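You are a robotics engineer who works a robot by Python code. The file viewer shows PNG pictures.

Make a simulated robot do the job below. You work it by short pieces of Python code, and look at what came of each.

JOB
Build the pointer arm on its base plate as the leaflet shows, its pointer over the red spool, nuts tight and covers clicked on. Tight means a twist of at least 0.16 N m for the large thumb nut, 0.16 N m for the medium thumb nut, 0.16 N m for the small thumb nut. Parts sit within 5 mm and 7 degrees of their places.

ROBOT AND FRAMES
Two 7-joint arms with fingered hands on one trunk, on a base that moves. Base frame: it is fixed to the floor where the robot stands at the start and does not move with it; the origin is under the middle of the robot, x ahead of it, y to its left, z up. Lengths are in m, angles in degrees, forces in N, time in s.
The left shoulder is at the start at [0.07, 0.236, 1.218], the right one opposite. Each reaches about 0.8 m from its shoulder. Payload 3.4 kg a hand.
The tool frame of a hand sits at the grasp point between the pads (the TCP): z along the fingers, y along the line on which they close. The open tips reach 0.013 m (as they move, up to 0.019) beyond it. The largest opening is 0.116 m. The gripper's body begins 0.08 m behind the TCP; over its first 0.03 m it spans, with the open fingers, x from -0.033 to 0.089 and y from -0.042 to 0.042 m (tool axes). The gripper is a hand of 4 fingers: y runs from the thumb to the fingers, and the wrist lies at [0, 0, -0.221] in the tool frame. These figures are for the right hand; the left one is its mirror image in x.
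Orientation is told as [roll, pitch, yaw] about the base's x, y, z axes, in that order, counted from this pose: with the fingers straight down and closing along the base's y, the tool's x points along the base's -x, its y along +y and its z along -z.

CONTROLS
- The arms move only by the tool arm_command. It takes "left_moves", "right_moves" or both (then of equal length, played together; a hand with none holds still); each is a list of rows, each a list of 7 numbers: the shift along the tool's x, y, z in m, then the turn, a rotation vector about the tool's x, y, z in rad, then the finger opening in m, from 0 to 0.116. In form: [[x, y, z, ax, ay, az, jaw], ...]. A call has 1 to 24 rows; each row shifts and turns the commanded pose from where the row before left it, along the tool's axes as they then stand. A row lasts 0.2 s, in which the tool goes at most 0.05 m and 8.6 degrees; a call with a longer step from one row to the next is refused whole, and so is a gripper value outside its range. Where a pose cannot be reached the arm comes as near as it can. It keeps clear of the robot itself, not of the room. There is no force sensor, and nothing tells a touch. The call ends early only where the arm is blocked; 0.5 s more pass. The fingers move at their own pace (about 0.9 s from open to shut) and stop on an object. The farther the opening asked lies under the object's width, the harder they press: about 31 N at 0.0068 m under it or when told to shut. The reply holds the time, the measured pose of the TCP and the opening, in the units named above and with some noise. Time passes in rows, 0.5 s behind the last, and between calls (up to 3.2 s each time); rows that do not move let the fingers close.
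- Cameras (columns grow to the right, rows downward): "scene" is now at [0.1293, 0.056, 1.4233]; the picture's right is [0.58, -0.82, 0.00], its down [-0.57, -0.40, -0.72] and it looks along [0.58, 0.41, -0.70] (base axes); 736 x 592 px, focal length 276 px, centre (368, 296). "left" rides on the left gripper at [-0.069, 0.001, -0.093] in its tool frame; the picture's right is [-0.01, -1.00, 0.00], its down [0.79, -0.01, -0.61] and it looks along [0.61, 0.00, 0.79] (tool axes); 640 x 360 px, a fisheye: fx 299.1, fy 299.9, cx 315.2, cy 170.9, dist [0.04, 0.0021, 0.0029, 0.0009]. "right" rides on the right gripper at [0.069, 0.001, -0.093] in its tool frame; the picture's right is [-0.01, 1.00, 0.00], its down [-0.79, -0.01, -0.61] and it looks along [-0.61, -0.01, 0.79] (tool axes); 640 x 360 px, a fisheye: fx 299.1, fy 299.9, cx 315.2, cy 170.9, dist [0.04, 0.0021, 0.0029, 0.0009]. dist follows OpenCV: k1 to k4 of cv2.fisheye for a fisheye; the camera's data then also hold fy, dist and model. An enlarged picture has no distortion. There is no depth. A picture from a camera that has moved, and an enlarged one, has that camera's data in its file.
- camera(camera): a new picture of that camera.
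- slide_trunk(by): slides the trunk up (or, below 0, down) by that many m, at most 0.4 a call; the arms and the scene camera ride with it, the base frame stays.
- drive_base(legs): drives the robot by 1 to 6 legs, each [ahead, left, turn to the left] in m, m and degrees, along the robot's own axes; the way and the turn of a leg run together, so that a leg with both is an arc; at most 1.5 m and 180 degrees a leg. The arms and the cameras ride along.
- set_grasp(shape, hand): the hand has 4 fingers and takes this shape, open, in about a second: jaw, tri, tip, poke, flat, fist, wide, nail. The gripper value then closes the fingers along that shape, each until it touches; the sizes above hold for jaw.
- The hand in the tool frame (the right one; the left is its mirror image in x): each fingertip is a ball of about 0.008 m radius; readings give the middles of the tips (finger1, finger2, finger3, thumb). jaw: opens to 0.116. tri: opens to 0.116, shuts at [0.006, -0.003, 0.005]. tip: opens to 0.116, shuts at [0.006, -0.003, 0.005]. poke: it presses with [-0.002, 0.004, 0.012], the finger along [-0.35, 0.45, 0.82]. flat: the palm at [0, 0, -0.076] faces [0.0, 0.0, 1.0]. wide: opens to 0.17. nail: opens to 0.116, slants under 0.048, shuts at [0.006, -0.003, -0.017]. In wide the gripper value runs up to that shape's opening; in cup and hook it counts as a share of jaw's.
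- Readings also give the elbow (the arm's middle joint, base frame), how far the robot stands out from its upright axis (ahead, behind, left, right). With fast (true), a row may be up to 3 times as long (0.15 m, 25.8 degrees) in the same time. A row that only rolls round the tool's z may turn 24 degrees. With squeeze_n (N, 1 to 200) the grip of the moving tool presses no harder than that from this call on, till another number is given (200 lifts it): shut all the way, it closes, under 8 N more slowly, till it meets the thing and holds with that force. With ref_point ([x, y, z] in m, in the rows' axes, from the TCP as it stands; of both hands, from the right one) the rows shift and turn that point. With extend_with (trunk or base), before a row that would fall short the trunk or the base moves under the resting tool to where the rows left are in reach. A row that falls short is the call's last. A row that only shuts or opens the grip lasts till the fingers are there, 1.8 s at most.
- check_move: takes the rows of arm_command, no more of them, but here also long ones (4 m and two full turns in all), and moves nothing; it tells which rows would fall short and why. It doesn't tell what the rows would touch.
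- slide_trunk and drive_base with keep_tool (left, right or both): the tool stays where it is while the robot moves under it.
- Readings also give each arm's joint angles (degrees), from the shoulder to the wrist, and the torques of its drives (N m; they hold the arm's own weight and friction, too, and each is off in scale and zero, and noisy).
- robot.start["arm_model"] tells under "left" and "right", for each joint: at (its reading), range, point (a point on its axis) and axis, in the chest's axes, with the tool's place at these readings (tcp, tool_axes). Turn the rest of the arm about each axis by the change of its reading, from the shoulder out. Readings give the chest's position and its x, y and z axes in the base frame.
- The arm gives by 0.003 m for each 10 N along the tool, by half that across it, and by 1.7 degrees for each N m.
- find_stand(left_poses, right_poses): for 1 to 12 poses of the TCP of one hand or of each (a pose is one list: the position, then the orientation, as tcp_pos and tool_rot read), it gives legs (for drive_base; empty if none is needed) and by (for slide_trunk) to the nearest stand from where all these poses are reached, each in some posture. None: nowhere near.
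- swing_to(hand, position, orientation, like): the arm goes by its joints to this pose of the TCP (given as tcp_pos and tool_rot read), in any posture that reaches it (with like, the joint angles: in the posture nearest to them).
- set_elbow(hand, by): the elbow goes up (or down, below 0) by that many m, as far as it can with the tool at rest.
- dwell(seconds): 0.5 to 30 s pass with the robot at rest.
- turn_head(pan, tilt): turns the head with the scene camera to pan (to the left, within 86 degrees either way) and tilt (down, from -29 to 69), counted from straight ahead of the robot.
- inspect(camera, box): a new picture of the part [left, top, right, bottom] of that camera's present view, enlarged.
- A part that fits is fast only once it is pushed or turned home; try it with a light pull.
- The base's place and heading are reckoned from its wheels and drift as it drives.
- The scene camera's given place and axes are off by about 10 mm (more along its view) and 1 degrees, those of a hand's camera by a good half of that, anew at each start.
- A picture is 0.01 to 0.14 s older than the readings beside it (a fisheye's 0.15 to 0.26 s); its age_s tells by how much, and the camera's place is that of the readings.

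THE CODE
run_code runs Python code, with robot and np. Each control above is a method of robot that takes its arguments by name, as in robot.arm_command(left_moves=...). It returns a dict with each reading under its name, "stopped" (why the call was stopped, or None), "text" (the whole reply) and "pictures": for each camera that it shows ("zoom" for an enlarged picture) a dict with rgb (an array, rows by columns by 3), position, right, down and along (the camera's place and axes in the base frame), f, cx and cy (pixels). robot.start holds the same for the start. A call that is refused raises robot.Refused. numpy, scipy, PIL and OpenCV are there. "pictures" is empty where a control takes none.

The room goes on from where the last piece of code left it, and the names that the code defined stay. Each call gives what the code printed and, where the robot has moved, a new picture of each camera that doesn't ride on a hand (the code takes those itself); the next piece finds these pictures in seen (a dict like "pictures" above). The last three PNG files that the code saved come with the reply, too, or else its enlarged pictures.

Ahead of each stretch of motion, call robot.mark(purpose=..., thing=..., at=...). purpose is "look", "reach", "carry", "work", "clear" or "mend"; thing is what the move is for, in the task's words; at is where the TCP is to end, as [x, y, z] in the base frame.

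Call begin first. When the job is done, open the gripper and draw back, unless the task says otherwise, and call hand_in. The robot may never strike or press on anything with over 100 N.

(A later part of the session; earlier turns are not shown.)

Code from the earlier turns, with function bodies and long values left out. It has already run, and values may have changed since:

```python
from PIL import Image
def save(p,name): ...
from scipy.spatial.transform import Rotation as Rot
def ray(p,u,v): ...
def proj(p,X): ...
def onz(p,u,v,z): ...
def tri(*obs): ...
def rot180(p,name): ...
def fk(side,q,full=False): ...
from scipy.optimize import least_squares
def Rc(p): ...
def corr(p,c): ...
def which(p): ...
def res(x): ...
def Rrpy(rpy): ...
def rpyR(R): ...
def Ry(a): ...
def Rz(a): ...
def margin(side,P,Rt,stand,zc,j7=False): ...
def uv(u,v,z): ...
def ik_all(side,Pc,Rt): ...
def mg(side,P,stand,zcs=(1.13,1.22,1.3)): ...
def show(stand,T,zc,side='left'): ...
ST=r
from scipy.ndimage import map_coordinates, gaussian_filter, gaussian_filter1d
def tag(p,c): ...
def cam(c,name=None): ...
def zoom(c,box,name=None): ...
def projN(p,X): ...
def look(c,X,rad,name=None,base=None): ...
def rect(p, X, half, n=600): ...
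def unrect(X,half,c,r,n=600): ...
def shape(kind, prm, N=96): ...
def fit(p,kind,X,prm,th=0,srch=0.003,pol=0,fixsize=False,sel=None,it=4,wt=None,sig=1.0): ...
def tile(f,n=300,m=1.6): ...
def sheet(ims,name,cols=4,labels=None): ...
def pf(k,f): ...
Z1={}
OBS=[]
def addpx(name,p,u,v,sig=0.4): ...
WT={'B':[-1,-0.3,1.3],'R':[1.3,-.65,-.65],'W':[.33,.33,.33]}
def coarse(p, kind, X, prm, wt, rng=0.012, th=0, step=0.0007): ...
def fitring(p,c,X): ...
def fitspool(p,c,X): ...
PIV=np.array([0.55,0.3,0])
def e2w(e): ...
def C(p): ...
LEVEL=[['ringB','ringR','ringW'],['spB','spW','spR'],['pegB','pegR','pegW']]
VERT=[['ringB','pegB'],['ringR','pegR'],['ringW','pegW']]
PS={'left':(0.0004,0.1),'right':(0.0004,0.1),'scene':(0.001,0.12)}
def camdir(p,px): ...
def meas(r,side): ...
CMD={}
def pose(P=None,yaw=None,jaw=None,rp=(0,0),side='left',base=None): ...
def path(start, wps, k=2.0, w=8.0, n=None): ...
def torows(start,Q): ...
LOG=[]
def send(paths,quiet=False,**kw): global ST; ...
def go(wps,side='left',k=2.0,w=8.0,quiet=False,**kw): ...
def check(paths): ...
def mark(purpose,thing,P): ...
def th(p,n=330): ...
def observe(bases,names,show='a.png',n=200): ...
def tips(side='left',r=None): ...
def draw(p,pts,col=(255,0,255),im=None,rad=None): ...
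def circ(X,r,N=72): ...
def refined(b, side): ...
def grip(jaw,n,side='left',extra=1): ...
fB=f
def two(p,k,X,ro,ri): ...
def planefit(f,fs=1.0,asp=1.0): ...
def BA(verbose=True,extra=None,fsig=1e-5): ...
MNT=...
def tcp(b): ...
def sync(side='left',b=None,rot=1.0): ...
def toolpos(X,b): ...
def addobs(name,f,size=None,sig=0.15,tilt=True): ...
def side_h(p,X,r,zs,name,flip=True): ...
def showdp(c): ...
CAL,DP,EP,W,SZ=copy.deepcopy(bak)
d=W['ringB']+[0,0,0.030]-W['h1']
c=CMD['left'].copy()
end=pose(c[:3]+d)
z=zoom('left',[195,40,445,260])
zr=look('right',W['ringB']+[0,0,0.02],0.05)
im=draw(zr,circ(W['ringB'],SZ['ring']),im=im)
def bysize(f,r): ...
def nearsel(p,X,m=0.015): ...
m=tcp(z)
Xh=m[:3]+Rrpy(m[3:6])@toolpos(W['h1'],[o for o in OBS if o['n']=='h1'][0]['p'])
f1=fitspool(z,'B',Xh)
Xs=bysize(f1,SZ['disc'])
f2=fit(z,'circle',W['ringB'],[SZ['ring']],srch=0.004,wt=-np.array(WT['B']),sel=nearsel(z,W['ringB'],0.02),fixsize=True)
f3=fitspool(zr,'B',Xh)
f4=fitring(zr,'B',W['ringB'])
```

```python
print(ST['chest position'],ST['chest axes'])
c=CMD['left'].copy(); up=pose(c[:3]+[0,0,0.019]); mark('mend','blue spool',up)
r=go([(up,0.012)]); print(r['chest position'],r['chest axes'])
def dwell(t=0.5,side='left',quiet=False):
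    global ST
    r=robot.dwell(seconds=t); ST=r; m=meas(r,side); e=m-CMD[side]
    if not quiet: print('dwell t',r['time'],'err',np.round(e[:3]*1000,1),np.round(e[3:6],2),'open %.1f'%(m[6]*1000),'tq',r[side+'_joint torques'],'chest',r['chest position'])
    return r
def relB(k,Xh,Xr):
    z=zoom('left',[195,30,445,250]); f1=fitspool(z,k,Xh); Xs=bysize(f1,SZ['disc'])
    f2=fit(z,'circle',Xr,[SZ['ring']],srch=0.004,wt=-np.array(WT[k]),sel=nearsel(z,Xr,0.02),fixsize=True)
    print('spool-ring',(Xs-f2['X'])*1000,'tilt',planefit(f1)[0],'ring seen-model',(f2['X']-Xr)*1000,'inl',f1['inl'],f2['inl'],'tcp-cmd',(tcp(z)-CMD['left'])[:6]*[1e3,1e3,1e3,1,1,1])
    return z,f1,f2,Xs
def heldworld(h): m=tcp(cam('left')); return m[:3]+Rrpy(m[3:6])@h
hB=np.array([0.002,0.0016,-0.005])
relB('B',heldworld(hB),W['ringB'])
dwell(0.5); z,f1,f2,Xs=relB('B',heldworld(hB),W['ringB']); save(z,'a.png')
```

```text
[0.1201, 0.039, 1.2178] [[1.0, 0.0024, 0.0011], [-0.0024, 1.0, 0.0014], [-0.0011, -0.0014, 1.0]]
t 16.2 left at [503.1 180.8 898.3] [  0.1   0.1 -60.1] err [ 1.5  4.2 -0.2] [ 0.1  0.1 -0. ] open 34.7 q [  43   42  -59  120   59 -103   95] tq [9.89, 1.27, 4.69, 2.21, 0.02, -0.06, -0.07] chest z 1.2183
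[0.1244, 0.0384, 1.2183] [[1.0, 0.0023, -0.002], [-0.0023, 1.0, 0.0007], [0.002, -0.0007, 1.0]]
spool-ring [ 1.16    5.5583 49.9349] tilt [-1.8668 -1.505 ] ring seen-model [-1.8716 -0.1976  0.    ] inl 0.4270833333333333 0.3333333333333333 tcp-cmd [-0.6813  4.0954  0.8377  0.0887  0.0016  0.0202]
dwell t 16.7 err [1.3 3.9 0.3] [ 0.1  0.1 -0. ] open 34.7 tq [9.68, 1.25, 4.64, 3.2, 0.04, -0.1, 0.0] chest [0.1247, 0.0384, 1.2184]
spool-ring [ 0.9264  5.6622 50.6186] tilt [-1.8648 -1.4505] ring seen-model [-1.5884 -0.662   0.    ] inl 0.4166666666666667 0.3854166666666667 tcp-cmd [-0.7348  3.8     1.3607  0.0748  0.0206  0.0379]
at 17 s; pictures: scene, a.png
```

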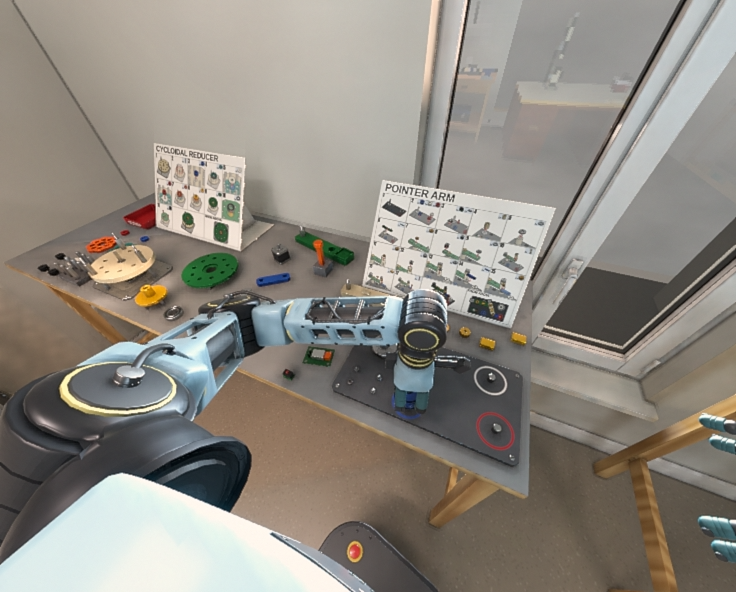

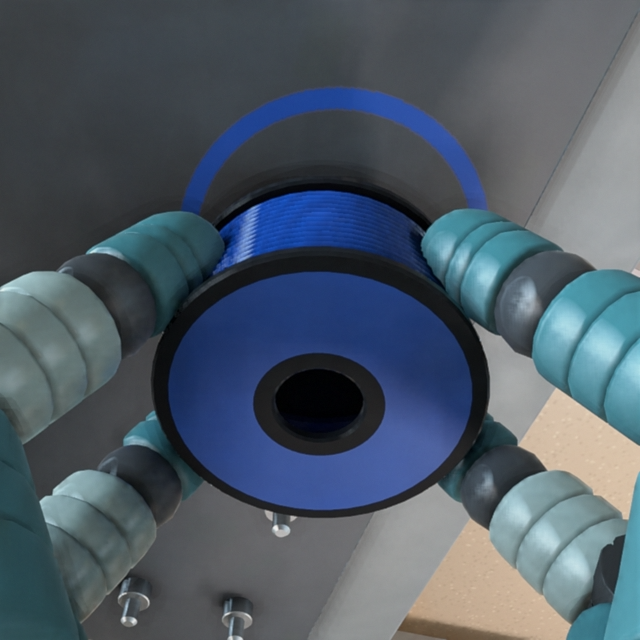

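```python
def circ3(p,k_wt,X,r,n0=(0,0,1.),srch=0.002,it=3,sel=None,freetilt=True):
    # full 3D circle fit with known radius; returns centre, normal
    q=C(p); img=gaussian_filter(p['rgb'].astype(np.float32)@np.array(k_wt,np.float32),1.0); o=q['position']; M=np.array([q['right'],q['down'],q['along']])
    x=np.r_[X,n0[0]/n0[2],n0[1]/n0[2]]; t=np.arange(96)*2*np.pi/96
    for i in range(it):
        n=np.r_[x[3:],1]; n/=np.linalg.norm(n); a=np.cross([0,1,0],n); a/=np.linalg.norm(a); b=np.cross(n,a); N=np.outer(np.cos(t),a)+np.outer(np.sin(t),b)
        if sel is not None: N=N[sel(None,N[:,:2])]
        s=np.linspace(-srch,srch,61); S=x[:3]+N[:,None]*(r+s)[None,:,None]; px=projN(q,S.reshape(-1,3))
        m=np.gradient(map_coordinates(img,[px[:,1],px[:,0]],order=1,mode='nearest').reshape(len(N),61),axis=1)
        j=np.clip(m.argmax(1),1,59); ar=np.arange(len(N)); A,B,Cc=m[ar,j-1],m[ar,j],m[ar,j+1]
        off=s[j]+(s[1]-s[0])*np.clip(0.5*(A-Cc)/np.minimum(A-2*B+Cc,-1e-9),-1,1); ok=(B>0.3*np.median(B))&(j>1)&(j<59)
        d=(x[:3]+N*(r+off)[:,None]-o)[ok]
        def rs(y):
            n=np.r_[y[3:],1]; P=o+d*(((y[:3]-o)@n)/(d@n))[:,None]
            return np.r_[(np.linalg.norm(P-y[:3],axis=1)-r)*1000,(y[3:]-[n0[0]/n0[2],n0[1]/n0[2]])*(0.5 if freetilt else 1e3)]
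        so=least_squares(rs,x,loss='cauchy',f_scale=0.15 if i else 0.4,x_scale=[1,1,1,30,30]); x=so.x; srch=max(srch*0.6,0.0007)
    n=np.r_[x[3:],1]; n/=np.linalg.norm(n)
    return x[:3],n,float(np.median(np.abs(so.fun[:-2]))),float((np.abs(so.fun[:-2])<0.2).sum()/len(N))
def spoolrel(k,h,name=None):
    z=zoom('left',[195,30,445,250]); m=tcp(z); Xh=m[:3]+Rrpy(m[3:6])@h; w=-np.array(WT[k]); Xr=W['ring'+k]
    Xh=coarse(z,'circle',Xh,[SZ['disc']],w,rng=0.006); Xc,n,mad,inl=circ3(z,w,Xh,SZ['disc'])
    Xr0=coarse(z,'circle',Xr,[SZ['ring']],w,rng=0.005)
    f2=fit(z,'circle',Xr0,[SZ['ring']],srch=0.002,wt=w,sel=nearsel(z,Xr,0.015))
    X2=bysize(f2,SZ['ring'])
    bot=Xc-0.030*n; print('bottom-ring',np.round((bot-f2['X'])*1000,2),'(by size',np.round((bot-X2)*1000,2),') tilt',np.round(np.degrees(n[:2]),2),'mad %.3f inl %.2f'%(mad,inl),'ring r %.2f inl %.2f'%(f2['prm'][0]*1000,f2['inl']),'seen-model',np.round((f2['X']-Xr)*1000,2),'in tool',toolpos(Xc,z)*1000)
    if name: Image.fromarray(draw(z,circ(Xc,SZ['disc']),im=draw(z,circ(f2['X'],f2['prm'][0])))).save(name)
    return bot-f2['X'],z,f2,Xc
d,z,f2,Xc=spoolrel('B',hB,'a.png')
zr=look('right',W['ringB']+[0,0,0.02],0.045); Image.fromarray(zr['rgb'][::-1,::-1]).save('b.png')
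```

```text
bottom-ring [ 1.05  3.82 21.37] (by size [ 0.67  4.37 19.95] ) tilt [0.84 2.18] mad 0.023 inl 1.00 ring r 34.31 inl 0.41 seen-model [-1.78 -0.27  0.  ] in tool [ 2.8225  1.9976 -6.1522]
at 17 s; pictures: a.png, b.png
```

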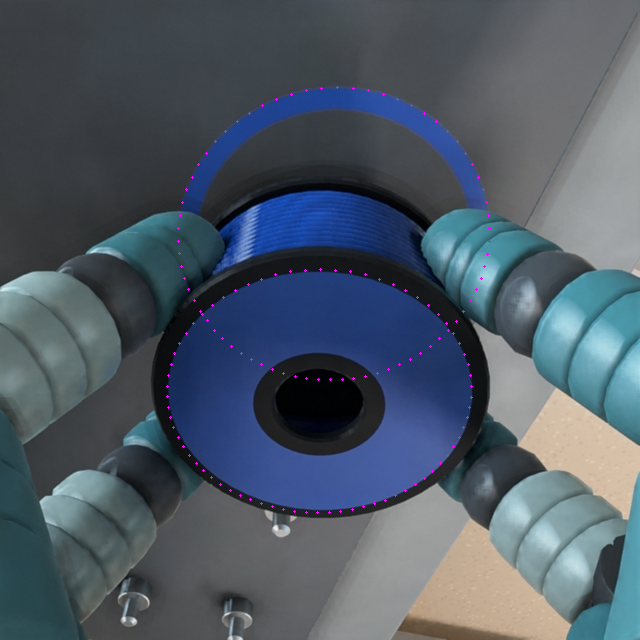

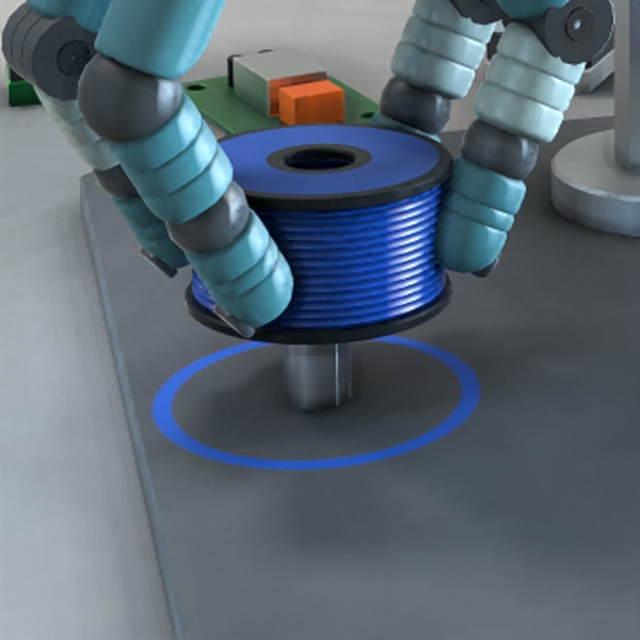

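```python
def about(c,Pw,dP,rv):
    # move so that world point Pw (riding with the tool) shifts by dP and the tool turns by rotation vector rv (deg, world)
    dR=Rot.from_rotvec(np.radians(rv)).as_matrix(); q=c.copy(); q[:3]=Pw+dP+dR@(c[:3]-Pw)
    a=rpyR(dR@Rrpy(c[3:6])); a[2]+=360*np.round((c[5]-a[2])/360); q[3:6]=a; return q
def zerr(r,side='left'): return (meas(r,side)-CMD[side])[2]
sync('left',z); c=CMD['left'].copy(); bot=Xc-0.030*np.array([np.radians(.84),np.radians(2.18),1])
q1=about(c,bot,np.array([-0.0007,-0.0042,0]),[2.18,-0.84,0]); e0=zerr(ST)
q2=q1.copy(); q2[2]-=0.010; q3=q1.copy(); q3[2]-=0.020
mark('mend','blue spool',q3)
r=go([(q1,0.003),(q2,0.004)],k=1.5)
print(e0,zerr(r))
if zerr(r)-e0<0.0025: r=go([(q3,0.005)],k=1.5)
```

```text
t 18.3 left at [501.5 176.1 887.7] [  1.4   1.4 -59.9] err [ 1.7  0.8 -2. ] [-0.49 -0.09  0.13] open 34.8 q [  43   40  -61  119   56 -103   96] tq [8.86, 2.05, 4.44, 2.74, -0.11, 0.04, -0.07] chest z 1.2184
-0.0010242974888964307 -0.002018972399737029
t 19.4 left at [502.9 176.  878.4] [  1.4   1.4 -59.9] err [ 3.1  0.7 -1.3] [-0.49 -0.09  0.13] open 34.8 q [  42   40  -62  118   55 -102   96] tq [8.27, 0.93, 4.08, 3.18, 0.0, 0.04, 0.0] chest z 1.2184
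at 19 s; pictures: scene
```

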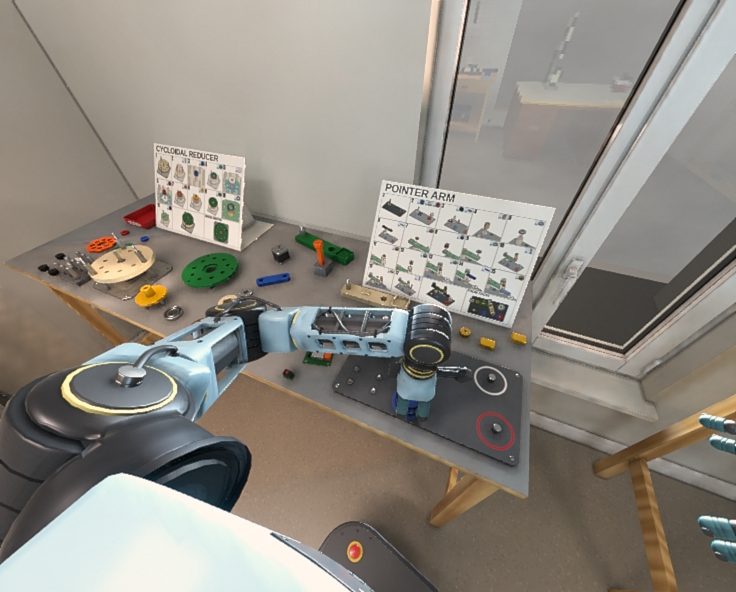

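```python
d,z,f2,Xc=spoolrel('B',hB,'a.png')
zr=look('right',W['ringB']+[0,0,0.02],0.045); Image.fromarray(zr['rgb'][::-1,::-1]).save('b.png')
```

```text
bottom-ring [-0.33  0.09  0.17] (by size [-0.05 -0.39  1.11] ) tilt [0.76 0.27] mad 0.028 inl 1.00 ring r 33.70 inl 0.30 seen-model [ 0.5  -1.87  0.  ] in tool [ 2.6198  2.1462 -6.0303]
at 19 s; pictures: a.png, b.png
```

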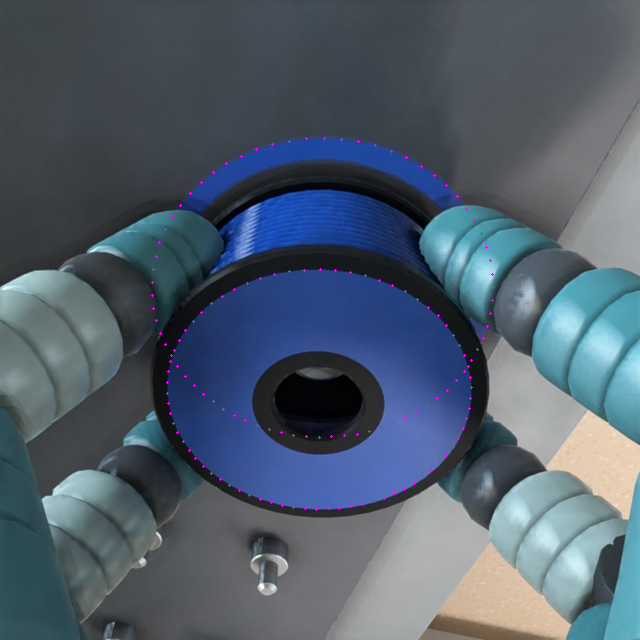

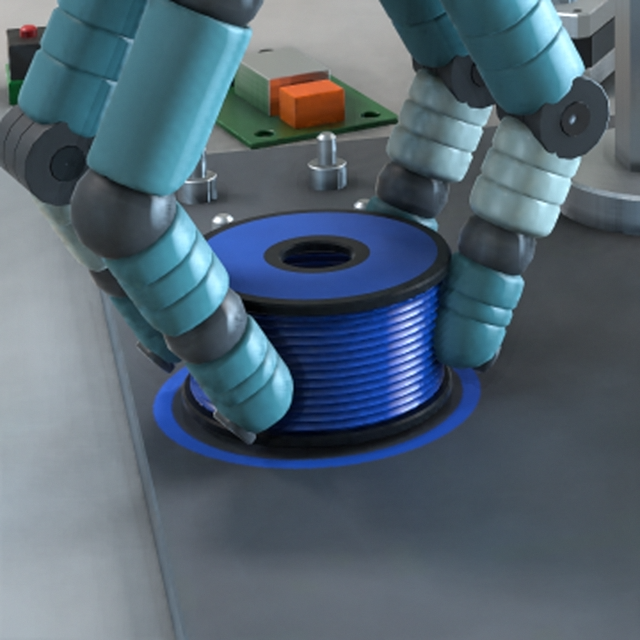

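```python
OBS[:]=[o for o in OBS if not(o['p']['cam'] in('left',) and o['n'] in('h1','ringB') and abs(o['p']['position'][2]-1.0045)<1e-3)]
OBS[:]=[o for o in OBS if o['n']!='h1']
c=CMD['left'].copy(); mark('clear','blue spool',c[:3]+[0,0,0.05])
op=c.copy(); op[6]=0.066
hov=pose(np.r_[W['spW'][:2],0.925],-97,0.066)
Q=np.vstack([op,path(op,[(pose(c[:3]+[0,0,0.055],jaw=0.066),0.03),(pose([0.44,0.33,0.94],-75,0.066),0.045),(hov,0.04)],k=3)])
r=send({'left':Q[:1]},quiet=True)
mark('reach','white spool',hov)
r=send({'left':Q[1:]}); print(r['chest position'])
for i in range(2): dwell(0.5)
L6=cam('left','a.png'); observe([L6],['spW','spR'],'b.png'); S6=cam('scene'); observe([S6],['ringB','ringR','ringW'],None)
BA(); print((tcp(L6)-CMD['left'])*1000)
```

```text
t 25.2 left at [371.7 629.5 923. ] [ -0.1  -0.1 -97. ] err [ 1.3  1.6 -2. ] [-0.1 -0.1  0. ] open 65.2 q [ 39 118 -73 103 108 -57 -24] tq [1.7, 10.26, 4.62, -1.1, -0.03, -0.05, -0.03] chest z 1.218
[0.1216, 0.0418, 1.218]
dwell t 25.7 err [ 1.2  1.6 -2. ] [-0.1 -0.1  0. ] open 65.2 tq [2.19, 10.04, 4.54, -1.68, 0.01, -0.02, -0.09] chest [0.1216, 0.0419, 1.218]
dwell t 26.2 err [ 1.3  1.6 -2. ] [-0.1 -0.1  0. ] open 65.2 tq [2.24, 10.12, 4.51, -1.56, 0.01, -0.06, -0.07] chest [0.1216, 0.0419, 1.218]
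spW left [371.174  629.1054 874.5557] th -0.00 [24.994] mad 0.018 inl 1.00
spR left [355.089  699.2277 874.5606] th 0.00 [24.9953] mad 0.027 inl 0.93
ringB scene [501.0434 178.8853 854.6359] th -0.00 [33.9624] mad 0.037 inl 0.69
ringR scene [550.1844  16.3017 854.6408] th 0.00 [33.9629] mad 0.039 inl 1.00
ringW scene [648.0472  59.0978 854.6237] th -0.00 [34.0037] mad 0.035 inl 1.00
BA chi2 167.2 (edges 102.2 of 2236)
scene [3.77 0.1  6.71] [-0.95  -1.142 -0.181] sd [1.17 1.55 1.89] [0.06 0.08 0.06]
left [-3.36  4.47 -0.35] [ 0.033 -0.407  0.335] sd [0.58 1.05 1.67] [0.05 0.06 0.07]
right [ 3.34 -2.38 -2.64] [ 0.43  -0.534 -0.162] sd [1.05 1.6  1.51] [0.04 0.08 0.05]
epoch 0 [2.4756 0.3209] -0.066
ringB [501.92 178.58 855.7 ] sd [0.6  0.71 1.6 ] 10
spB [403.27 533.93 875.66] sd [0.55 0.63 1.64] 7
ringR [551.19  15.76 855.7 ] sd [0.76 0.88 1.6 ] 11
spR [354.61 698.15 875.67] sd [0.69 0.76 1.65] 8
ringW [649.15  58.62 855.68] sd [0.79 0.82 1.61] 9
spW [370.69 628.02 875.69] sd [0.63 0.69 1.65] 8
heldB [404.76 534.5  876.66] sd [0.59 0.67 1.7 ] 1
{'ring': 34.02, 'disc': 24.99}
scene pose rms [0.14 0.36 0.35 0.01 0.01 0.01] 5
left pose rms [0.52 1.27 0.49 0.   0.01 0.02] 5
right pose rms [0.43 0.75 0.59 0.01 0.01 0.01] 4
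[   0.9009    1.5704   -1.1489 -234.2577 -272.3536  -54.537     0.    ]
at 26 s; pictures: scene, a.png, b.png
```

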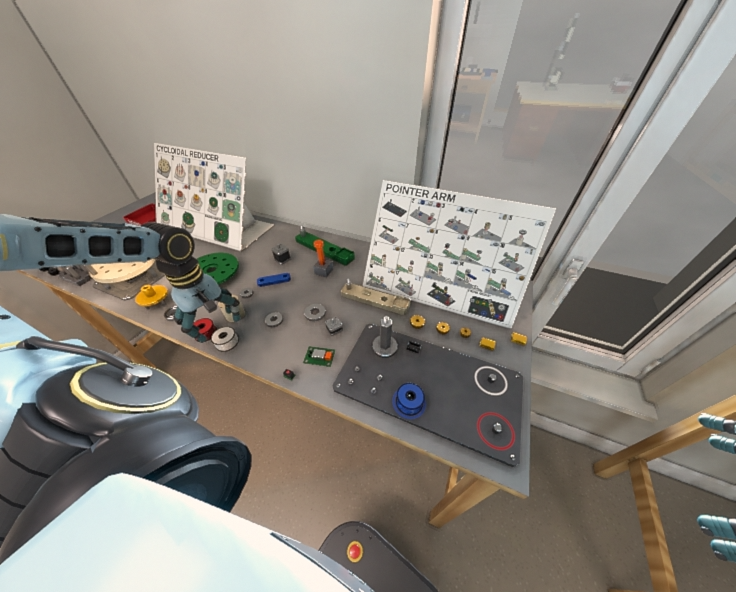

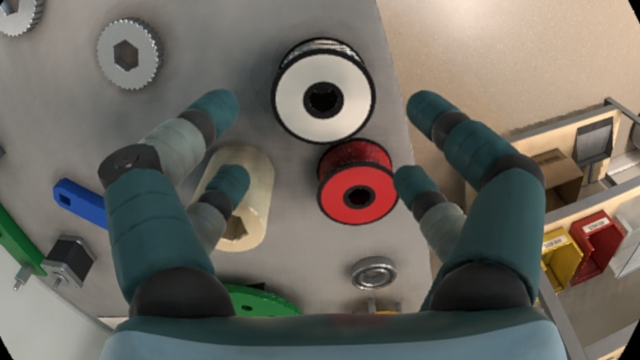

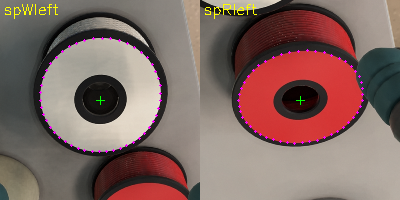

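```python
import inspect as _insp
LOOSE=set(k for k in DP if k[0]=='left' and k[1]==1 and (abs(k[4]-1.0336)<1e-3 or abs(k[4]-1.2978)<1e-3))|set(k for k in DP if k[0]=='right' and k[1]==1 and (abs(k[4]-1.3311)<1e-4 or abs(k[4]-1.0705)<1e-4))
class _PS(dict):
    pass
def BA(verbose=True,extra=None,fsig=1e-5):
    cnt={}
    for o in OBS: cnt[o['n']]=cnt.get(o['n'],0)+1
    names=[n for n in cnt]; pids=list(dict.fromkeys(o['p']['pid'] for o in OBS)); eps=[e for e in EP if e!=1]; szs=list(dict.fromkeys(o['size'] for o in OBS if o['size']))
    cams=['scene','left','right']; i0=24; i1=i0+6*len(pids); i2=i1+3*len(eps); i3=i2+3*len(names)
    x0=np.r_[np.concatenate([CAL[c] for c in cams]),np.zeros(6),np.concatenate([DP.get(k,np.zeros(6)) for k in pids]),np.concatenate([EP[e] for e in eps]),np.concatenate([W[n] for n in names]),[SZ[s] for s in szs]]
    ci=np.array([cams.index(o['p']['cam']) for o in OBS]); pi=np.array([pids.index(o['p']['pid']) for o in OBS]); ni=np.array([names.index(o['n']) for o in OBS])
    ei=np.array([eps.index(o['p']['ep']) if o['p']['ep']!=1 else len(eps) for o in OBS]); si=np.array([szs.index(o['size']) if o['size'] else -1 for o in OBS])
    RN=np.array([Rc(o['p']) for o in OBS]); PN=np.array([o['p']['position'] for o in OBS]); D=np.array([camdir(o['p'],o['px']) for o in OBS]); sg=np.array([o['sig'] for o in OBS])/300
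    hasE=np.array([o.get('E') is not None for o in OBS])
    ED=np.vstack([o['E'][::3] for o in OBS if o.get('E') is not None]); eo=np.concatenate([[k]*len(o['E'][::3]) for k,o in enumerate(OBS) if o.get('E') is not None])
    E1=np.cross(D,[0,1,0.]); E1/=np.linalg.norm(E1,axis=1)[:,None]; E2=np.cross(D,E1); ra=np.array([o['ratio'] or 0 for o in OBS]); ms=(si>=0)&~hasE
    psg=np.array([([PS[k[0]][0]]*3+[np.radians(PS[k[0]][1])]*3) if k not in LOOSE else [0.002]*3+[np.radians(0.15)]*3 for k in pids]); csg=np.array([[0.007*s]*3+[np.radians(0.7)*s]*3 for s in (1,.55,.55)])
    W0=x0[i2:i3].copy()
    def rs(x,parts=False):
        c=x[:18].reshape(3,6); fs=np.c_[1+x[18:24].reshape(3,2),np.ones(3)]; dp=x[i0:i1].reshape(-1,6); ep=np.vstack([x[i1:i2].reshape(-1,3),np.zeros(3)]); X=x[i2:i3].reshape(-1,3); s=x[i3:]
        cc=c[ci]+dp[pi]; P=PN+np.einsum('nij,nj->ni',RN,cc[:,:3]); R=RN@Rot.from_rotvec(cc[:,3:]).as_matrix()
        e=ep[ei]; Re=Rot.from_rotvec(np.c_[np.zeros((len(e),2)),e[:,2]]).as_matrix()
        P=np.einsum('nij,nj->ni',Re,P-PIV)+PIV+np.c_[e[:,:2],np.zeros(len(e))]; R=Re@R
        d=np.einsum('nji,nj->ni',R,X[ni]-P); L=np.linalg.norm(d,axis=1); d=d*fs[ci]; d/=np.linalg.norm(d,axis=1)[:,None]
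        r1=np.c_[(d*E1).sum(1)/sg,(d*E2).sum(1)/sg]
        r2=(ra[ms]/fs[ci[ms],0]*np.abs(P[ms,2]-X[ni[ms],2])-s[si[ms]])/(L[ms]*sg[ms]*1.2+0.00003)
        w=np.einsum('nij,nj->ni',R[eo],ED/fs[ci[eo]]); Xc=X[ni[eo]]; Q=P[eo]+w*((Xc[:,2]-P[eo,2])/w[:,2])[:,None]-Xc; rr=np.linalg.norm(Q,axis=1)
        st_=np.sqrt(1+(((Q*w).sum(1)/rr)/w[:,2])**2)
        r4=(rr-s[si[eo]])/st_/(L[eo]*sg[eo]*1.0+0.00004)
        if parts: return r1,r2,r4
        Xd=dict(zip(names,X)); r3=[]
        for g in LEVEL:
            g=[n for n in g if n in Xd]; r3+=[(Xd[n][2]-Xd[g[0]][2])/0.0001 for n in g[1:]]
        for g in VERT:
            g=[n for n in g if n in Xd]
            for n in g[1:]: r3+=list((Xd[n][:2]-Xd[g[0]][:2])/0.00005)
        for fn in EXTRA: r3+=list(fn(Xd,dict(zip(szs,s)),c))
        return np.r_[r1[~hasE].ravel(),r2,r4,r3,(c/csg).ravel(),x[18:24]/fsig,(dp/psg).ravel(),(ep[:-1]/[.015,.015,.02]).ravel(),(x[i2:i3]-W0)/0.03]
    x=x0.copy()
    for it in range(5):
        r=rs(x)
        if it in (0,2):
            J=np.empty((len(r),len(x)))
            for j in range(len(x)):
                y=x.copy(); y[j]+=1e-6; J[:,j]=(rs(y)-r)/1e-6
        w=np.ones(len(r)); n1=2*(~hasE).sum()+ms.sum()+len(eo)
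        if it>1: w[:n1]=1/np.sqrt(1+(r[:n1]/2.5)**2)
        H=(J*w[:,None]).T@(J*w[:,None]); x=x-np.linalg.solve(H,(J*w[:,None]).T@(r*w))
    global COV,NAMES,I2
    COV=np.linalg.inv(H); NAMES=names; I2=i2; sd=np.sqrt(np.diag(COV))
    for k,c in enumerate(cams): CAL[c]=x[6*k:6*k+6].copy()
    for k,p in enumerate(pids): DP[p]=x[i0+6*k:i0+6*k+6].copy()
    for k,e in enumerate(eps): EP[e]=x[i1+3*k:i1+3*k+3].copy()
    for k,n in enumerate(names): W[n]=x[i2+3*k:i2+3*k+3].copy()
    for k,n in enumerate(szs): SZ[n]=x[i3+k]
    r1,r2,r4=rs(x,True); print('BA chi2 %.1f (edges %.1f of %d)'%((rs(x)**2).sum(),(r4**2).sum(),len(r4)))
    for o,a in zip(OBS,r1):
        if np.abs(a).max()>3 and o.get('E') is None: print('  outlier',o['n'],o['p']['cam'],pids.index(o['p']['pid']),np.round(a,1))
    if verbose is True:
        for k,c in enumerate(cams): print(c,np.round(CAL[c][:3]*1000,2),np.round(np.degrees(CAL[c][3:]),3),'sd',np.round(sd[6*k:6*k+3]*1000,2),np.round(np.degrees(sd[6*k+3:6*k+6]),2))
        if fsig>1e-4: print('f scale %',x[18:24]*100,sd[18:24]*100)
        for e in eps: print('epoch',e,EP[e][:2]*1000,round(np.degrees(EP[e][2]),3))
        print({n:round(float(SZ[n])*1000,2) for n in szs})
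        for c in cams:
            a=np.array([DP[p] for p in pids if p[0]==c and p not in LOOSE]); print(c,'pose rms',np.round(np.sqrt((a**2).mean(0))*[1e3,1e3,1e3,57.3,57.3,57.3],2),len(a))
    if verbose:
        for k,n in enumerate(names):
            if verbose is True or n in verbose: print(n,np.round(W[n]*1000,2),'sd',np.round(sd[i2+3*k:i2+3*k+3]*1000,2),cnt[n])
EXTRA=[]
BA(); showdp('left')
sync('left',L6)
tgt=pose(np.r_[W['spW'][:2],W['spW'][2]-0.007]); mark('reach','white spool',tgt)
go([(tgt,0.022)],k=2)
r=grip(0.0,15); print(r['left_fingertips'])
L7=cam('left','a.png'); z=look('left',W['spW'],0.04); Xc,n,mad,inl=circ3(z,-np.array(WT['W']),coarse(z,'circle',W['spW'],[0.025],-np.array(WT['W'])),SZ['disc']); hW=toolpos(Xc,z); print(hW*1000,np.degrees(n),mad,inl,(Xc-W['spW'])*1000)
```

```text
BA chi2 159.2 (edges 116.4 of 748)
scene [ 4.85 -0.96  5.6 ] [-0.94  -1.213 -0.245] sd [1.29 1.66 2.07] [0.06 0.08 0.07]
left [-3.17  4.96 -1.66] [ 0.026 -0.358  0.329] sd [0.72 1.15 1.86] [0.05 0.07 0.08]
right [ 2.33 -0.69 -2.78] [ 0.4   -0.453 -0.202] sd [1.24 1.8  1.71] [0.04 0.09 0.05]
epoch 0 [1.9958 0.4517] -0.02
{'ring': 34.03, 'disc': 24.99}
scene pose rms [0.04 0.33 0.3  0.01 0.01 0.01] 5
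left pose rms [0.48 0.74 0.26 0.   0.   0.01] 3
right pose rms [0.31 0.34 0.17 0.01 0.01 0.01] 2
ringB [502.43 178.26 857.1 ] sd [0.75 0.88 1.84] 10
spB [403.04 533.47 877.2 ] sd [0.69 0.81 1.87] 7
ringR [551.99  15.46 857.08] sd [0.92 1.07 1.84] 11
spR [354.15 697.63 877.19] sd [0.84 0.97 1.87] 8
ringW [649.9   58.52 857.08] sd [0.95 1.02 1.85] 9
spW [370.28 627.52 877.2 ] sd [0.77 0.89 1.87] 8
heldB [404.37 534.08 878.13] sd [0.72 0.84 1.92] 1
('left', 0, np.float64(0.4765), np.float64(0.4256), np.float64(1.3001)) [ 0.13  0.06  0.2  -0.   -0.    0.01]
('left', 1, np.float64(0.4377), np.float64(0.469), np.float64(1.0336)) [ 0.59 -1.92  0.89 -0.1  -0.01  0.01]
('left', 1, np.float64(0.5995), np.float64(0.4674), np.float64(1.2978)) [ 0.02  3.08 -0.51  0.07  0.01 -0.14]
('left', 1, np.float64(0.439), np.float64(0.4717), np.float64(0.9624)) [-0.73  0.89  0.06  0.    0.    0.01]
('left', 1, np.float64(0.3642), np.float64(0.5619), np.float64(1.0178)) [ 0.37 -0.92 -0.4  -0.   -0.01 -0.01]
t 27.7 left at [372.4 626.1 870.4] [  0.1   0.  -97. ] err [ 2.1 -1.4  0.2] [0.1  0.   0.05] open 65.2 q [ 36 112 -78 101 104 -49 -22] tq [2.0, 10.1, 4.14, -0.81, -0.09, -0.04, -0.06] chest z 1.218
t 29.4 left at [372.4 626.1 870.1] [  0.1   0.  -97.1] err [ 2.1 -1.4 -0.1] [ 0.1   0.   -0.05] open 34.3 q [ 36 112 -78 101 104 -49 -21] tq [2.47, 10.13, 4.08, -1.3, -0.02, -0.06, -0.07] chest z 1.218
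[[-0.0186, 0.0254, 0.0038], [0.0192, 0.0255, 0.0046], [0.0193, -0.0255, 0.0043], [-0.0188, -0.024, 0.0043]]
[ 2.2479  0.8056 -6.7766] [-0.0266  0.0688 57.2957] 0.01678554904753493 1.0 [ 3.4212  1.7684 -1.3737]
at 29 s; pictures: scene, a.png
```

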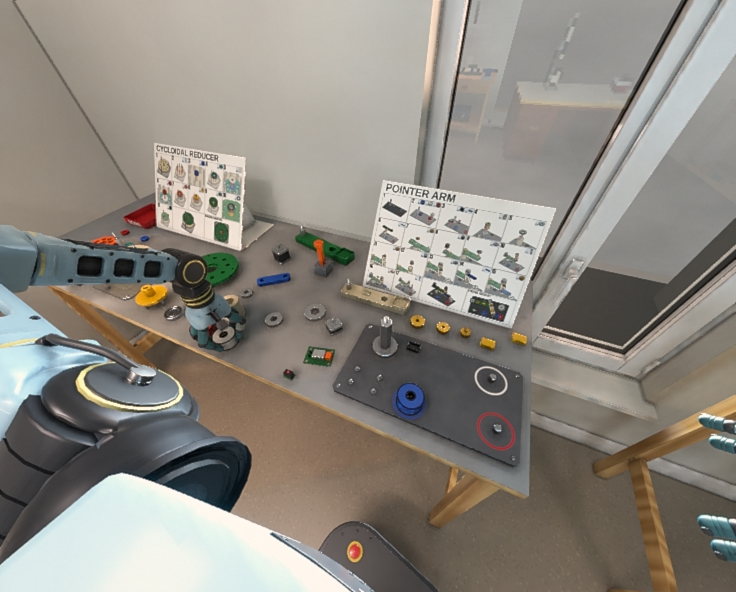

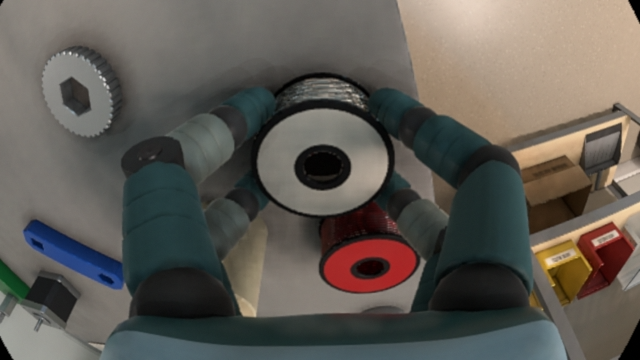

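```python
def incam(X,p): q=C(p); return Rc(q).T@(np.array(X)-q['position'])
def tipcentre(T):
    T=np.array(T); s=least_squares(lambda x:np.linalg.norm(T[:,:2]-x[:2],axis=1)-x[2],[0,0,0.03]); return s.x
GR=[(incam(W['heldB'],fB['p']),tipcentre([[-0.0192,0.0251,0],[0.0189,0.0254,0],[0.0191,-0.0236,0],[-0.0186,-0.0248,0]])[:2]),(incam(Xc,z),tipcentre(ST['left_fingertips'])[:2])]
u_,s_,vt=np.linalg.svd(MNT['left'][1]); RM=u_@vt
def cam2tool(Xc,c=None):
    c=CAL['left'] if c is None else c; return MNT['left'][0]+RM@(c[:3]+Rot.from_rotvec(c[3:]).apply(Xc))
EXTRA[:]=[lambda Xd,s,c:np.concatenate([(cam2tool(a,c[1])[:2]-b)/0.0006 for a,b in GR])]
observe([L7],['spR'],None); BA(); 
for a,b in GR: print(cam2tool(a)*1000,b*1000)
hW=cam2tool(GR[1][0])
sync('left',L7); c=CMD['left'].copy()
hov=pose(W['ringW']+[0,0,0.015+0.007+0.030]); hov[:3]-=Rrpy(hov[3:6])@hW
mark('carry','white spool',hov)
r=go([(pose(c[:3]+[0,0,0.06]),0.03),(pose([0.46,0.28,0.94]),0.045),(pose([0.53,0.13,0.935]),0.045),(pose(hov[:3]+[-0.01,0.005,0.012]),0.04),(hov,0.012)],k=3); print(r['chest position'])
dwell(0.5)
d,z,f2,Xc=spoolrel('W',hW,'a.png')
```

```text
spR left [355.3812 697.0054 877.1943] th 0.00 [24.6338] mad 0.029 inl 1.00
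BA chi2 174.2 (edges 124.5 of 780)
scene [ 5.84 -2.08  4.2 ] [-0.936 -1.225 -0.254] sd [1.13 1.57 1.97] [0.06 0.08 0.06]
left [-2.9   5.15 -3.94] [ 0.036 -0.351  0.323] sd [0.37 1.11 1.53] [0.04 0.06 0.07]
right [ 1.66  0.79 -3.87] [ 0.395 -0.442 -0.206] sd [1.18 1.64 1.65] [0.04 0.09 0.05]
epoch 0 [1.5289 0.1606] -0.013
{'ring': 34.05, 'disc': 25.01}
scene pose rms [0.04 0.24 0.26 0.01 0.   0.01] 5
left pose rms [0.52 0.62 0.77 0.   0.   0.01] 4
right pose rms [0.31 0.48 0.34 0.01 0.01 0.01] 2
ringB [502.9  177.44 858.56] sd [0.67 0.73 1.65] 10
spB [403.35 532.85 878.65] sd [0.48 0.52 1.68] 7
ringR [552.52  14.55 858.54] sd [0.87 0.98 1.65] 11
spR [354.4  697.14 878.63] sd [0.59 0.67 1.69] 9
ringW [650.48  57.66 858.54] sd [0.91 0.94 1.66] 9
spW [370.55 626.97 878.66] sd [0.53 0.59 1.69] 8
heldB [404.7  533.41 879.65] sd [0.52 0.58 1.74] 1
[  0.1144   0.6086 -10.4386] [-0.2445  0.5938]
[ 0.9903  0.5368 -8.6875] [0.8048 0.2819]
t 35.3 left at [650.3  56.4 901.5] [  0.    0.5 -96.9] err [ 0.5 -0.3 -0.4] [0.   0.5  0.07] open 34.0 q [ 66   7 -70  66  61 -94  46] tq [13.73, -1.5, 4.81, 2.36, 0.02, -0.06, -0.09] chest z 1.2182
[0.1249, 0.0396, 1.2182]
dwell t 35.8 err [ 0.5 -0.3 -0.5] [0.   0.5  0.07] open 34.0 tq [13.96, -1.47, 4.71, 2.47, -0.02, -0.04, -0.07] chest [0.1249, 0.0395, 1.2182]
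bottom-ring [ 0.9   0.23 22.73] (by size [ 0.93  0.64 21.88] ) tilt [ 0.2  -0.05] mad 0.017 inl 1.00 ring r 34.25 inl 0.40 seen-model [-0.44  0.51  0.  ] in tool [ 1.2192  0.4553 -9.1594]
at 36 s; pictures: scene, a.png
```

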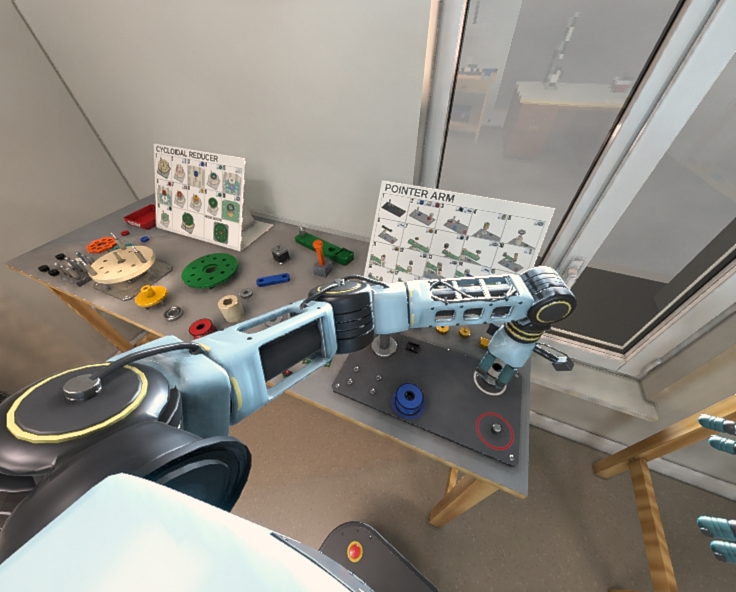

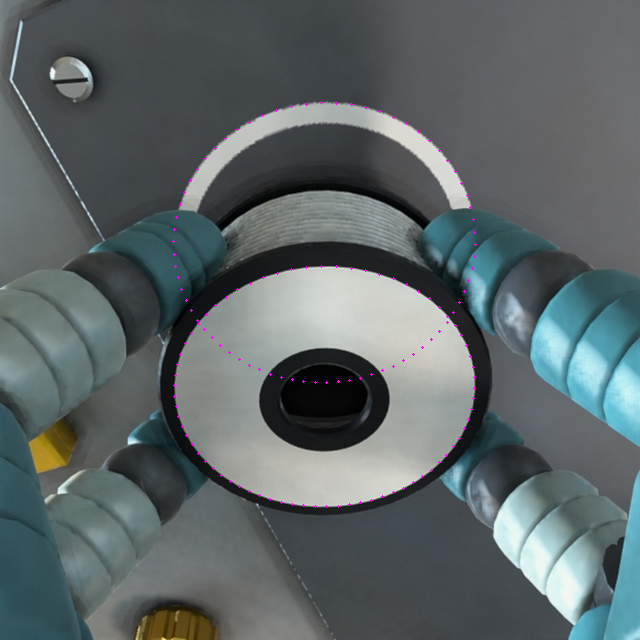

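```python
f2['inl']=1; addobs('ringW',f2,'ring')
def lower(dxy,first,total,thing,v=0.005,purpose='carry',tol=0.0025,dyaw=0,rv=None,piv=None):
    c=CMD['left'].copy(); e0=zerr(ST)
    q1=about(c,c[:3] if piv is None else piv,np.r_[dxy[:2],0],[0,0,dyaw] if rv is None else rv); q1[2]-=min(0.002,first*0.2)
    q2=q1.copy(); q2[2]=c[2]-first+ (q1[2]+min(0.002,first*0.2)-c[2]); q3=q2.copy(); q3[2]-=total-first
    mark(purpose,thing,q3)
    r=go([(q1,0.003),(q2,v)],k=1.5); dz=zerr(r)-e0
    if dz>tol or r['stopped']: print('BLOCKED?',dz); return False
    if total-first>1e-4: r=go([(q3,v*1.3)],k=1.5); print('dz at end %.1f'%((zerr(r)-e0)*1000))
    return True
lower(-np.array([0.0009,0.0004]),0.012,0.022,'white spool')
d,z,f2,Xc=spoolrel('W',hW,'a.png')
zr=look('right',W['ringW']+[0,0,0.02],0.045); Image.fromarray(zr['rgb'][::-1,::-1]).save('b.png')
```

```text
t 37.5 left at [648.9  55.5 888.1] [  0.1   0.5 -96.9] err [-0.  -0.8 -1.8] [0.1  0.5  0.07] open 34.0 q [ 65   7 -70  66  60 -93  46] tq [12.17, -0.84, 3.87, 2.61, 0.3, -0.47, -0.05] chest z 1.2182
t 38.7 left at [648.7  56.  880.7] [  0.2   0.5 -96.9] err [-0.2 -0.3  0.8] [0.2  0.5  0.07] open 34.6 q [ 64   7 -71  65  59 -92  46] tq [10.68, -0.27, 3.1, 1.94, 0.42, -0.99, -0.07] chest z 1.2187
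dz at end 1.3
bottom-ring [-0.6   0.14  1.04] (by size [-0.65 -0.31  1.82] ) tilt [0.03 0.04] mad 0.024 inl 0.99 ring r 33.83 inl 0.33 seen-model [ 0.6  -0.97  0.  ] in tool [ 1.252   0.7246 -9.3559]
at 39 s; pictures: scene, a.png, b.png
```

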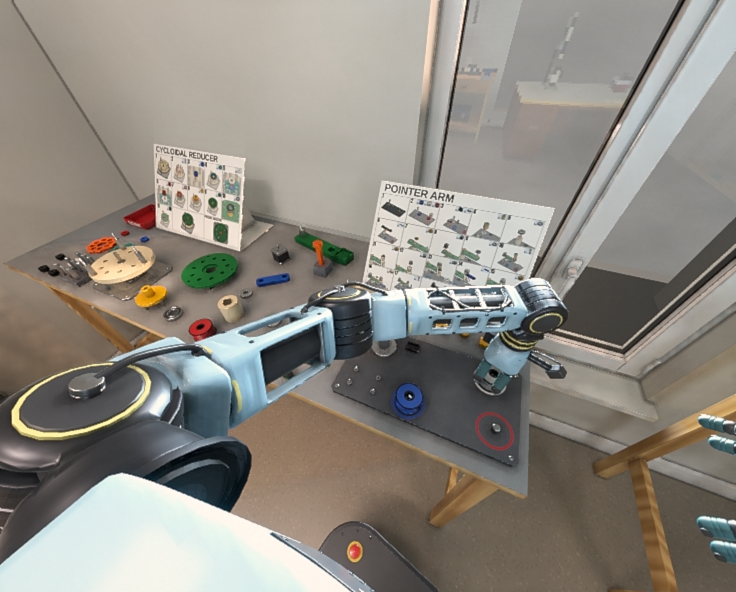

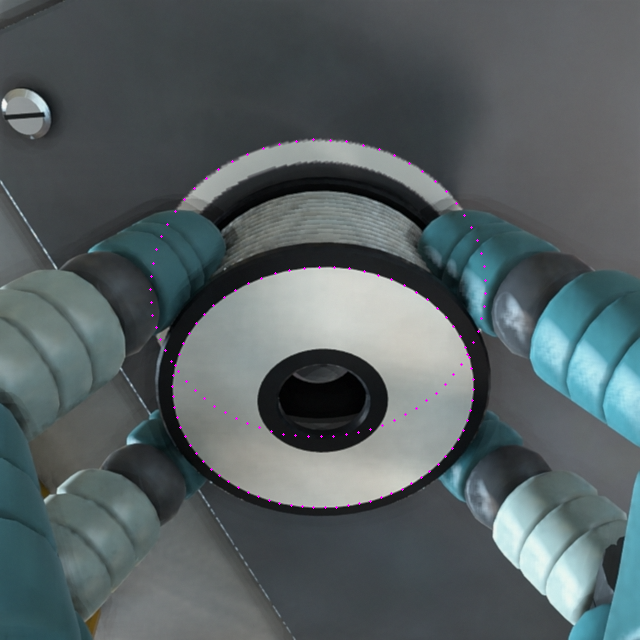

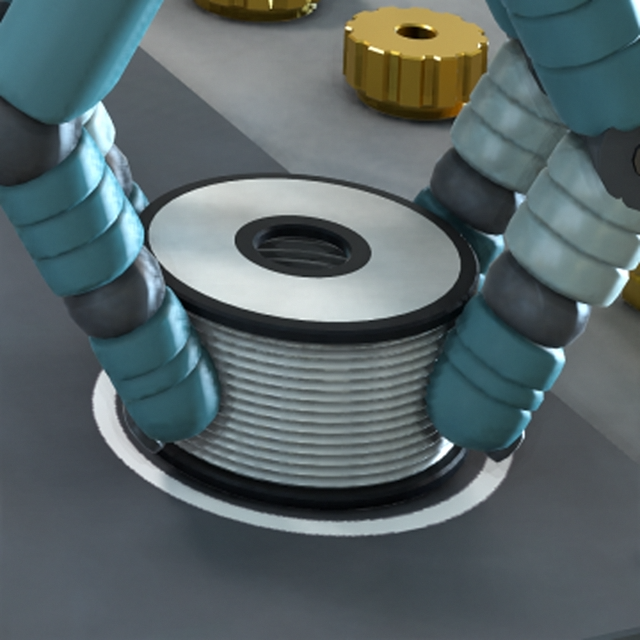

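```python
def release_and_go(jaw,thing_from,thing_to,wps,k=3,up=0.05):
    c=CMD['left'].copy(); mark('clear',thing_from,c[:3]+[0,0,up]); op=c.copy(); op[6]=jaw
    send({'left':np.array([op])},quiet=True)
    mark('reach',thing_to,wps[-1][0]); return go(wps,k=k)
c=CMD['left'].copy(); hov=pose(W['spR']+[0,0,0.047],-160,0.066)
r=release_and_go(0.066,'white spool','red spool',[(pose(c[:3]+[0,0,0.055],jaw=0.066),0.03),(pose([0.53,0.13,0.94],-105,0.066),0.045),(pose([0.45,0.28,0.945],-120,0.066),0.045),(pose(hov[:3]+[0.005,-0.02,0.015],-158,0.066),0.045),(hov,0.015)])
dwell(0.5)
L8=cam('left','a.png'); observe([L8],['spR'],None); BA(['spR']); print((tcp(L8)-CMD['left'])*1000)
```

```text
t 45.7 left at [353.2 695.3 924.8] [  -0.2   -0.1 -160.1] err [-1.2 -1.8 -0.8] [-0.2 -0.1 -0.1] open 66.6 q [ 50 114 -81  88 108 -63 -99] tq [1.3, 9.66, 5.2, -1.47, -0.11, -0.14, -0.04] chest z 1.2177
dwell t 46.2 err [-1.3 -2.1 -0.4] [-0.2 -0.1 -0.1] open 66.6 tq [1.79, 9.48, 4.87, -1.68, -0.04, -0.1, -0.05] chest [0.1225, 0.0411, 1.2177]
spR left [355.3027 695.8168 878.6333] th 0.00 [24.9647] mad 0.011 inl 1.00
BA chi2 185.4 (edges 132.9 of 825)
spR [354.63 696.52 878.59] sd [0.47 0.51 1.57] 10
[  -1.6063   -1.0634    0.233   -50.295  -229.6856  -77.6688    0.    ]
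at 46 s; pictures: scene, a.png
```

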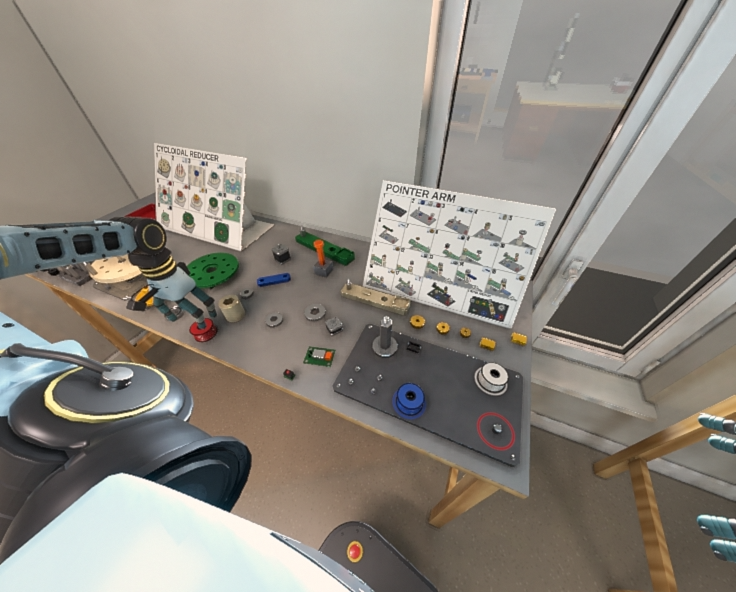

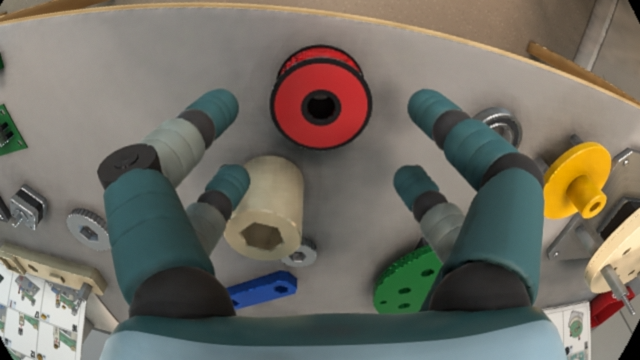

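```python
Z1['sleeve','L8']=look('left',W['sleeve'],0.035)
sync('left',L8)
tgt=pose(W['spR']+[0,0,-0.0085]); mark('reach','red spool',tgt)
go([(tgt,0.022)],k=2)
r=grip(0.0,15); print(r['left_fingertips'])
z=look('left',W['spR'],0.04); w=-np.array(WT['R']); Xc,n,mad,inl=circ3(z,w,coarse(z,'circle',W['spR'],[0.025],w),SZ['disc']); hR=toolpos(Xc,z); print(hR*1000,np.degrees(n),mad,inl,(Xc-W['spR'])*1000,tipcentre(ST['left_fingertips'])*1000)
GR.append((incam(Xc,z),tipcentre(ST['left_fingertips'])[:2]))
c=CMD['left'].copy()
hov=pose(W['ringR']+[0,0,0.015+0.007+0.030]); hov[:3]-=Rrpy(hov[3:6])@hR
mark('carry','red spool',hov)
r=go([(pose(c[:3]+[0,0,0.065]),0.03),(pose([0.45,0.28,0.945]),0.045),(pose([0.51,0.11,0.935]),0.045),(pose(hov[:3]+[-0.005,0.01,0.012]),0.04),(hov,0.012)],k=3)
dwell(0.5)
d,z,f2,Xc=spoolrel('R',hR,'a.png'); L9=cam('left','b.png')
```

```text
t 47.6 left at [352.7 695.6 870.4] [  -0.1    0.2 -160.1] err [-1.9 -0.9  0.3] [-0.1   0.2  -0.02] open 66.6 q [  49  109  -88   85  109  -55 -100] tq [1.68, 8.94, 4.35, -1.7, -0.12, -0.06, -0.04] chest z 1.2177
t 49.4 left at [352.7 695.7 870.1] [  -0.2    0.2 -160.1] err [-1.9 -0.8  0. ] [-0.2   0.2  -0.02] open 34.3 q [  49  109  -88   85  109  -55 -100] tq [1.97, 9.3, 4.56, -1.79, -0.04, -0.08, -0.07] chest z 1.2177
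[[-0.0186, 0.0252, 0.0044], [0.0191, 0.0248, 0.0043], [0.0191, -0.0261, 0.0042], [-0.0193, -0.0229, 0.0043]]
[ 0.9442  0.3336 -7.836 ] [ 0.4017  0.0311 57.2944] 0.014137798234618165 1.0 [ 0.1576  0.5895 -0.476 ] [ 0.9869  0.062  31.2472]
t 55.3 left at [554.6  15.6 901.2] [  -0.2    0.2 -160. ] err [ 3.4  0.9 -1.5] [-0.2   0.2   0.08] open 33.1 q [ 61  10 -74  88  61 -99   2] tq [11.5, -1.13, 5.25, 2.75, 0.03, -0.1, -0.09] chest z 1.2176
dwell t 55.8 err [ 3.4  0.9 -1.5] [-0.2   0.2   0.08] open 33.1 tq [12.04, -1.59, 5.07, 2.63, 0.01, 0.0, -0.06] chest [0.1245, 0.0377, 1.2176]
bottom-ring [ 4.    2.41 20.72] (by size [ 3.39  2.16 22.16] ) tilt [0.92 0.06] mad 0.021 inl 0.99 ring r 33.67 inl 0.42 seen-model [-0.84 -2.5   0.  ] in tool [ 1.9455  0.662  -8.3092]
at 56 s; pictures: scene, a.png, b.png
```

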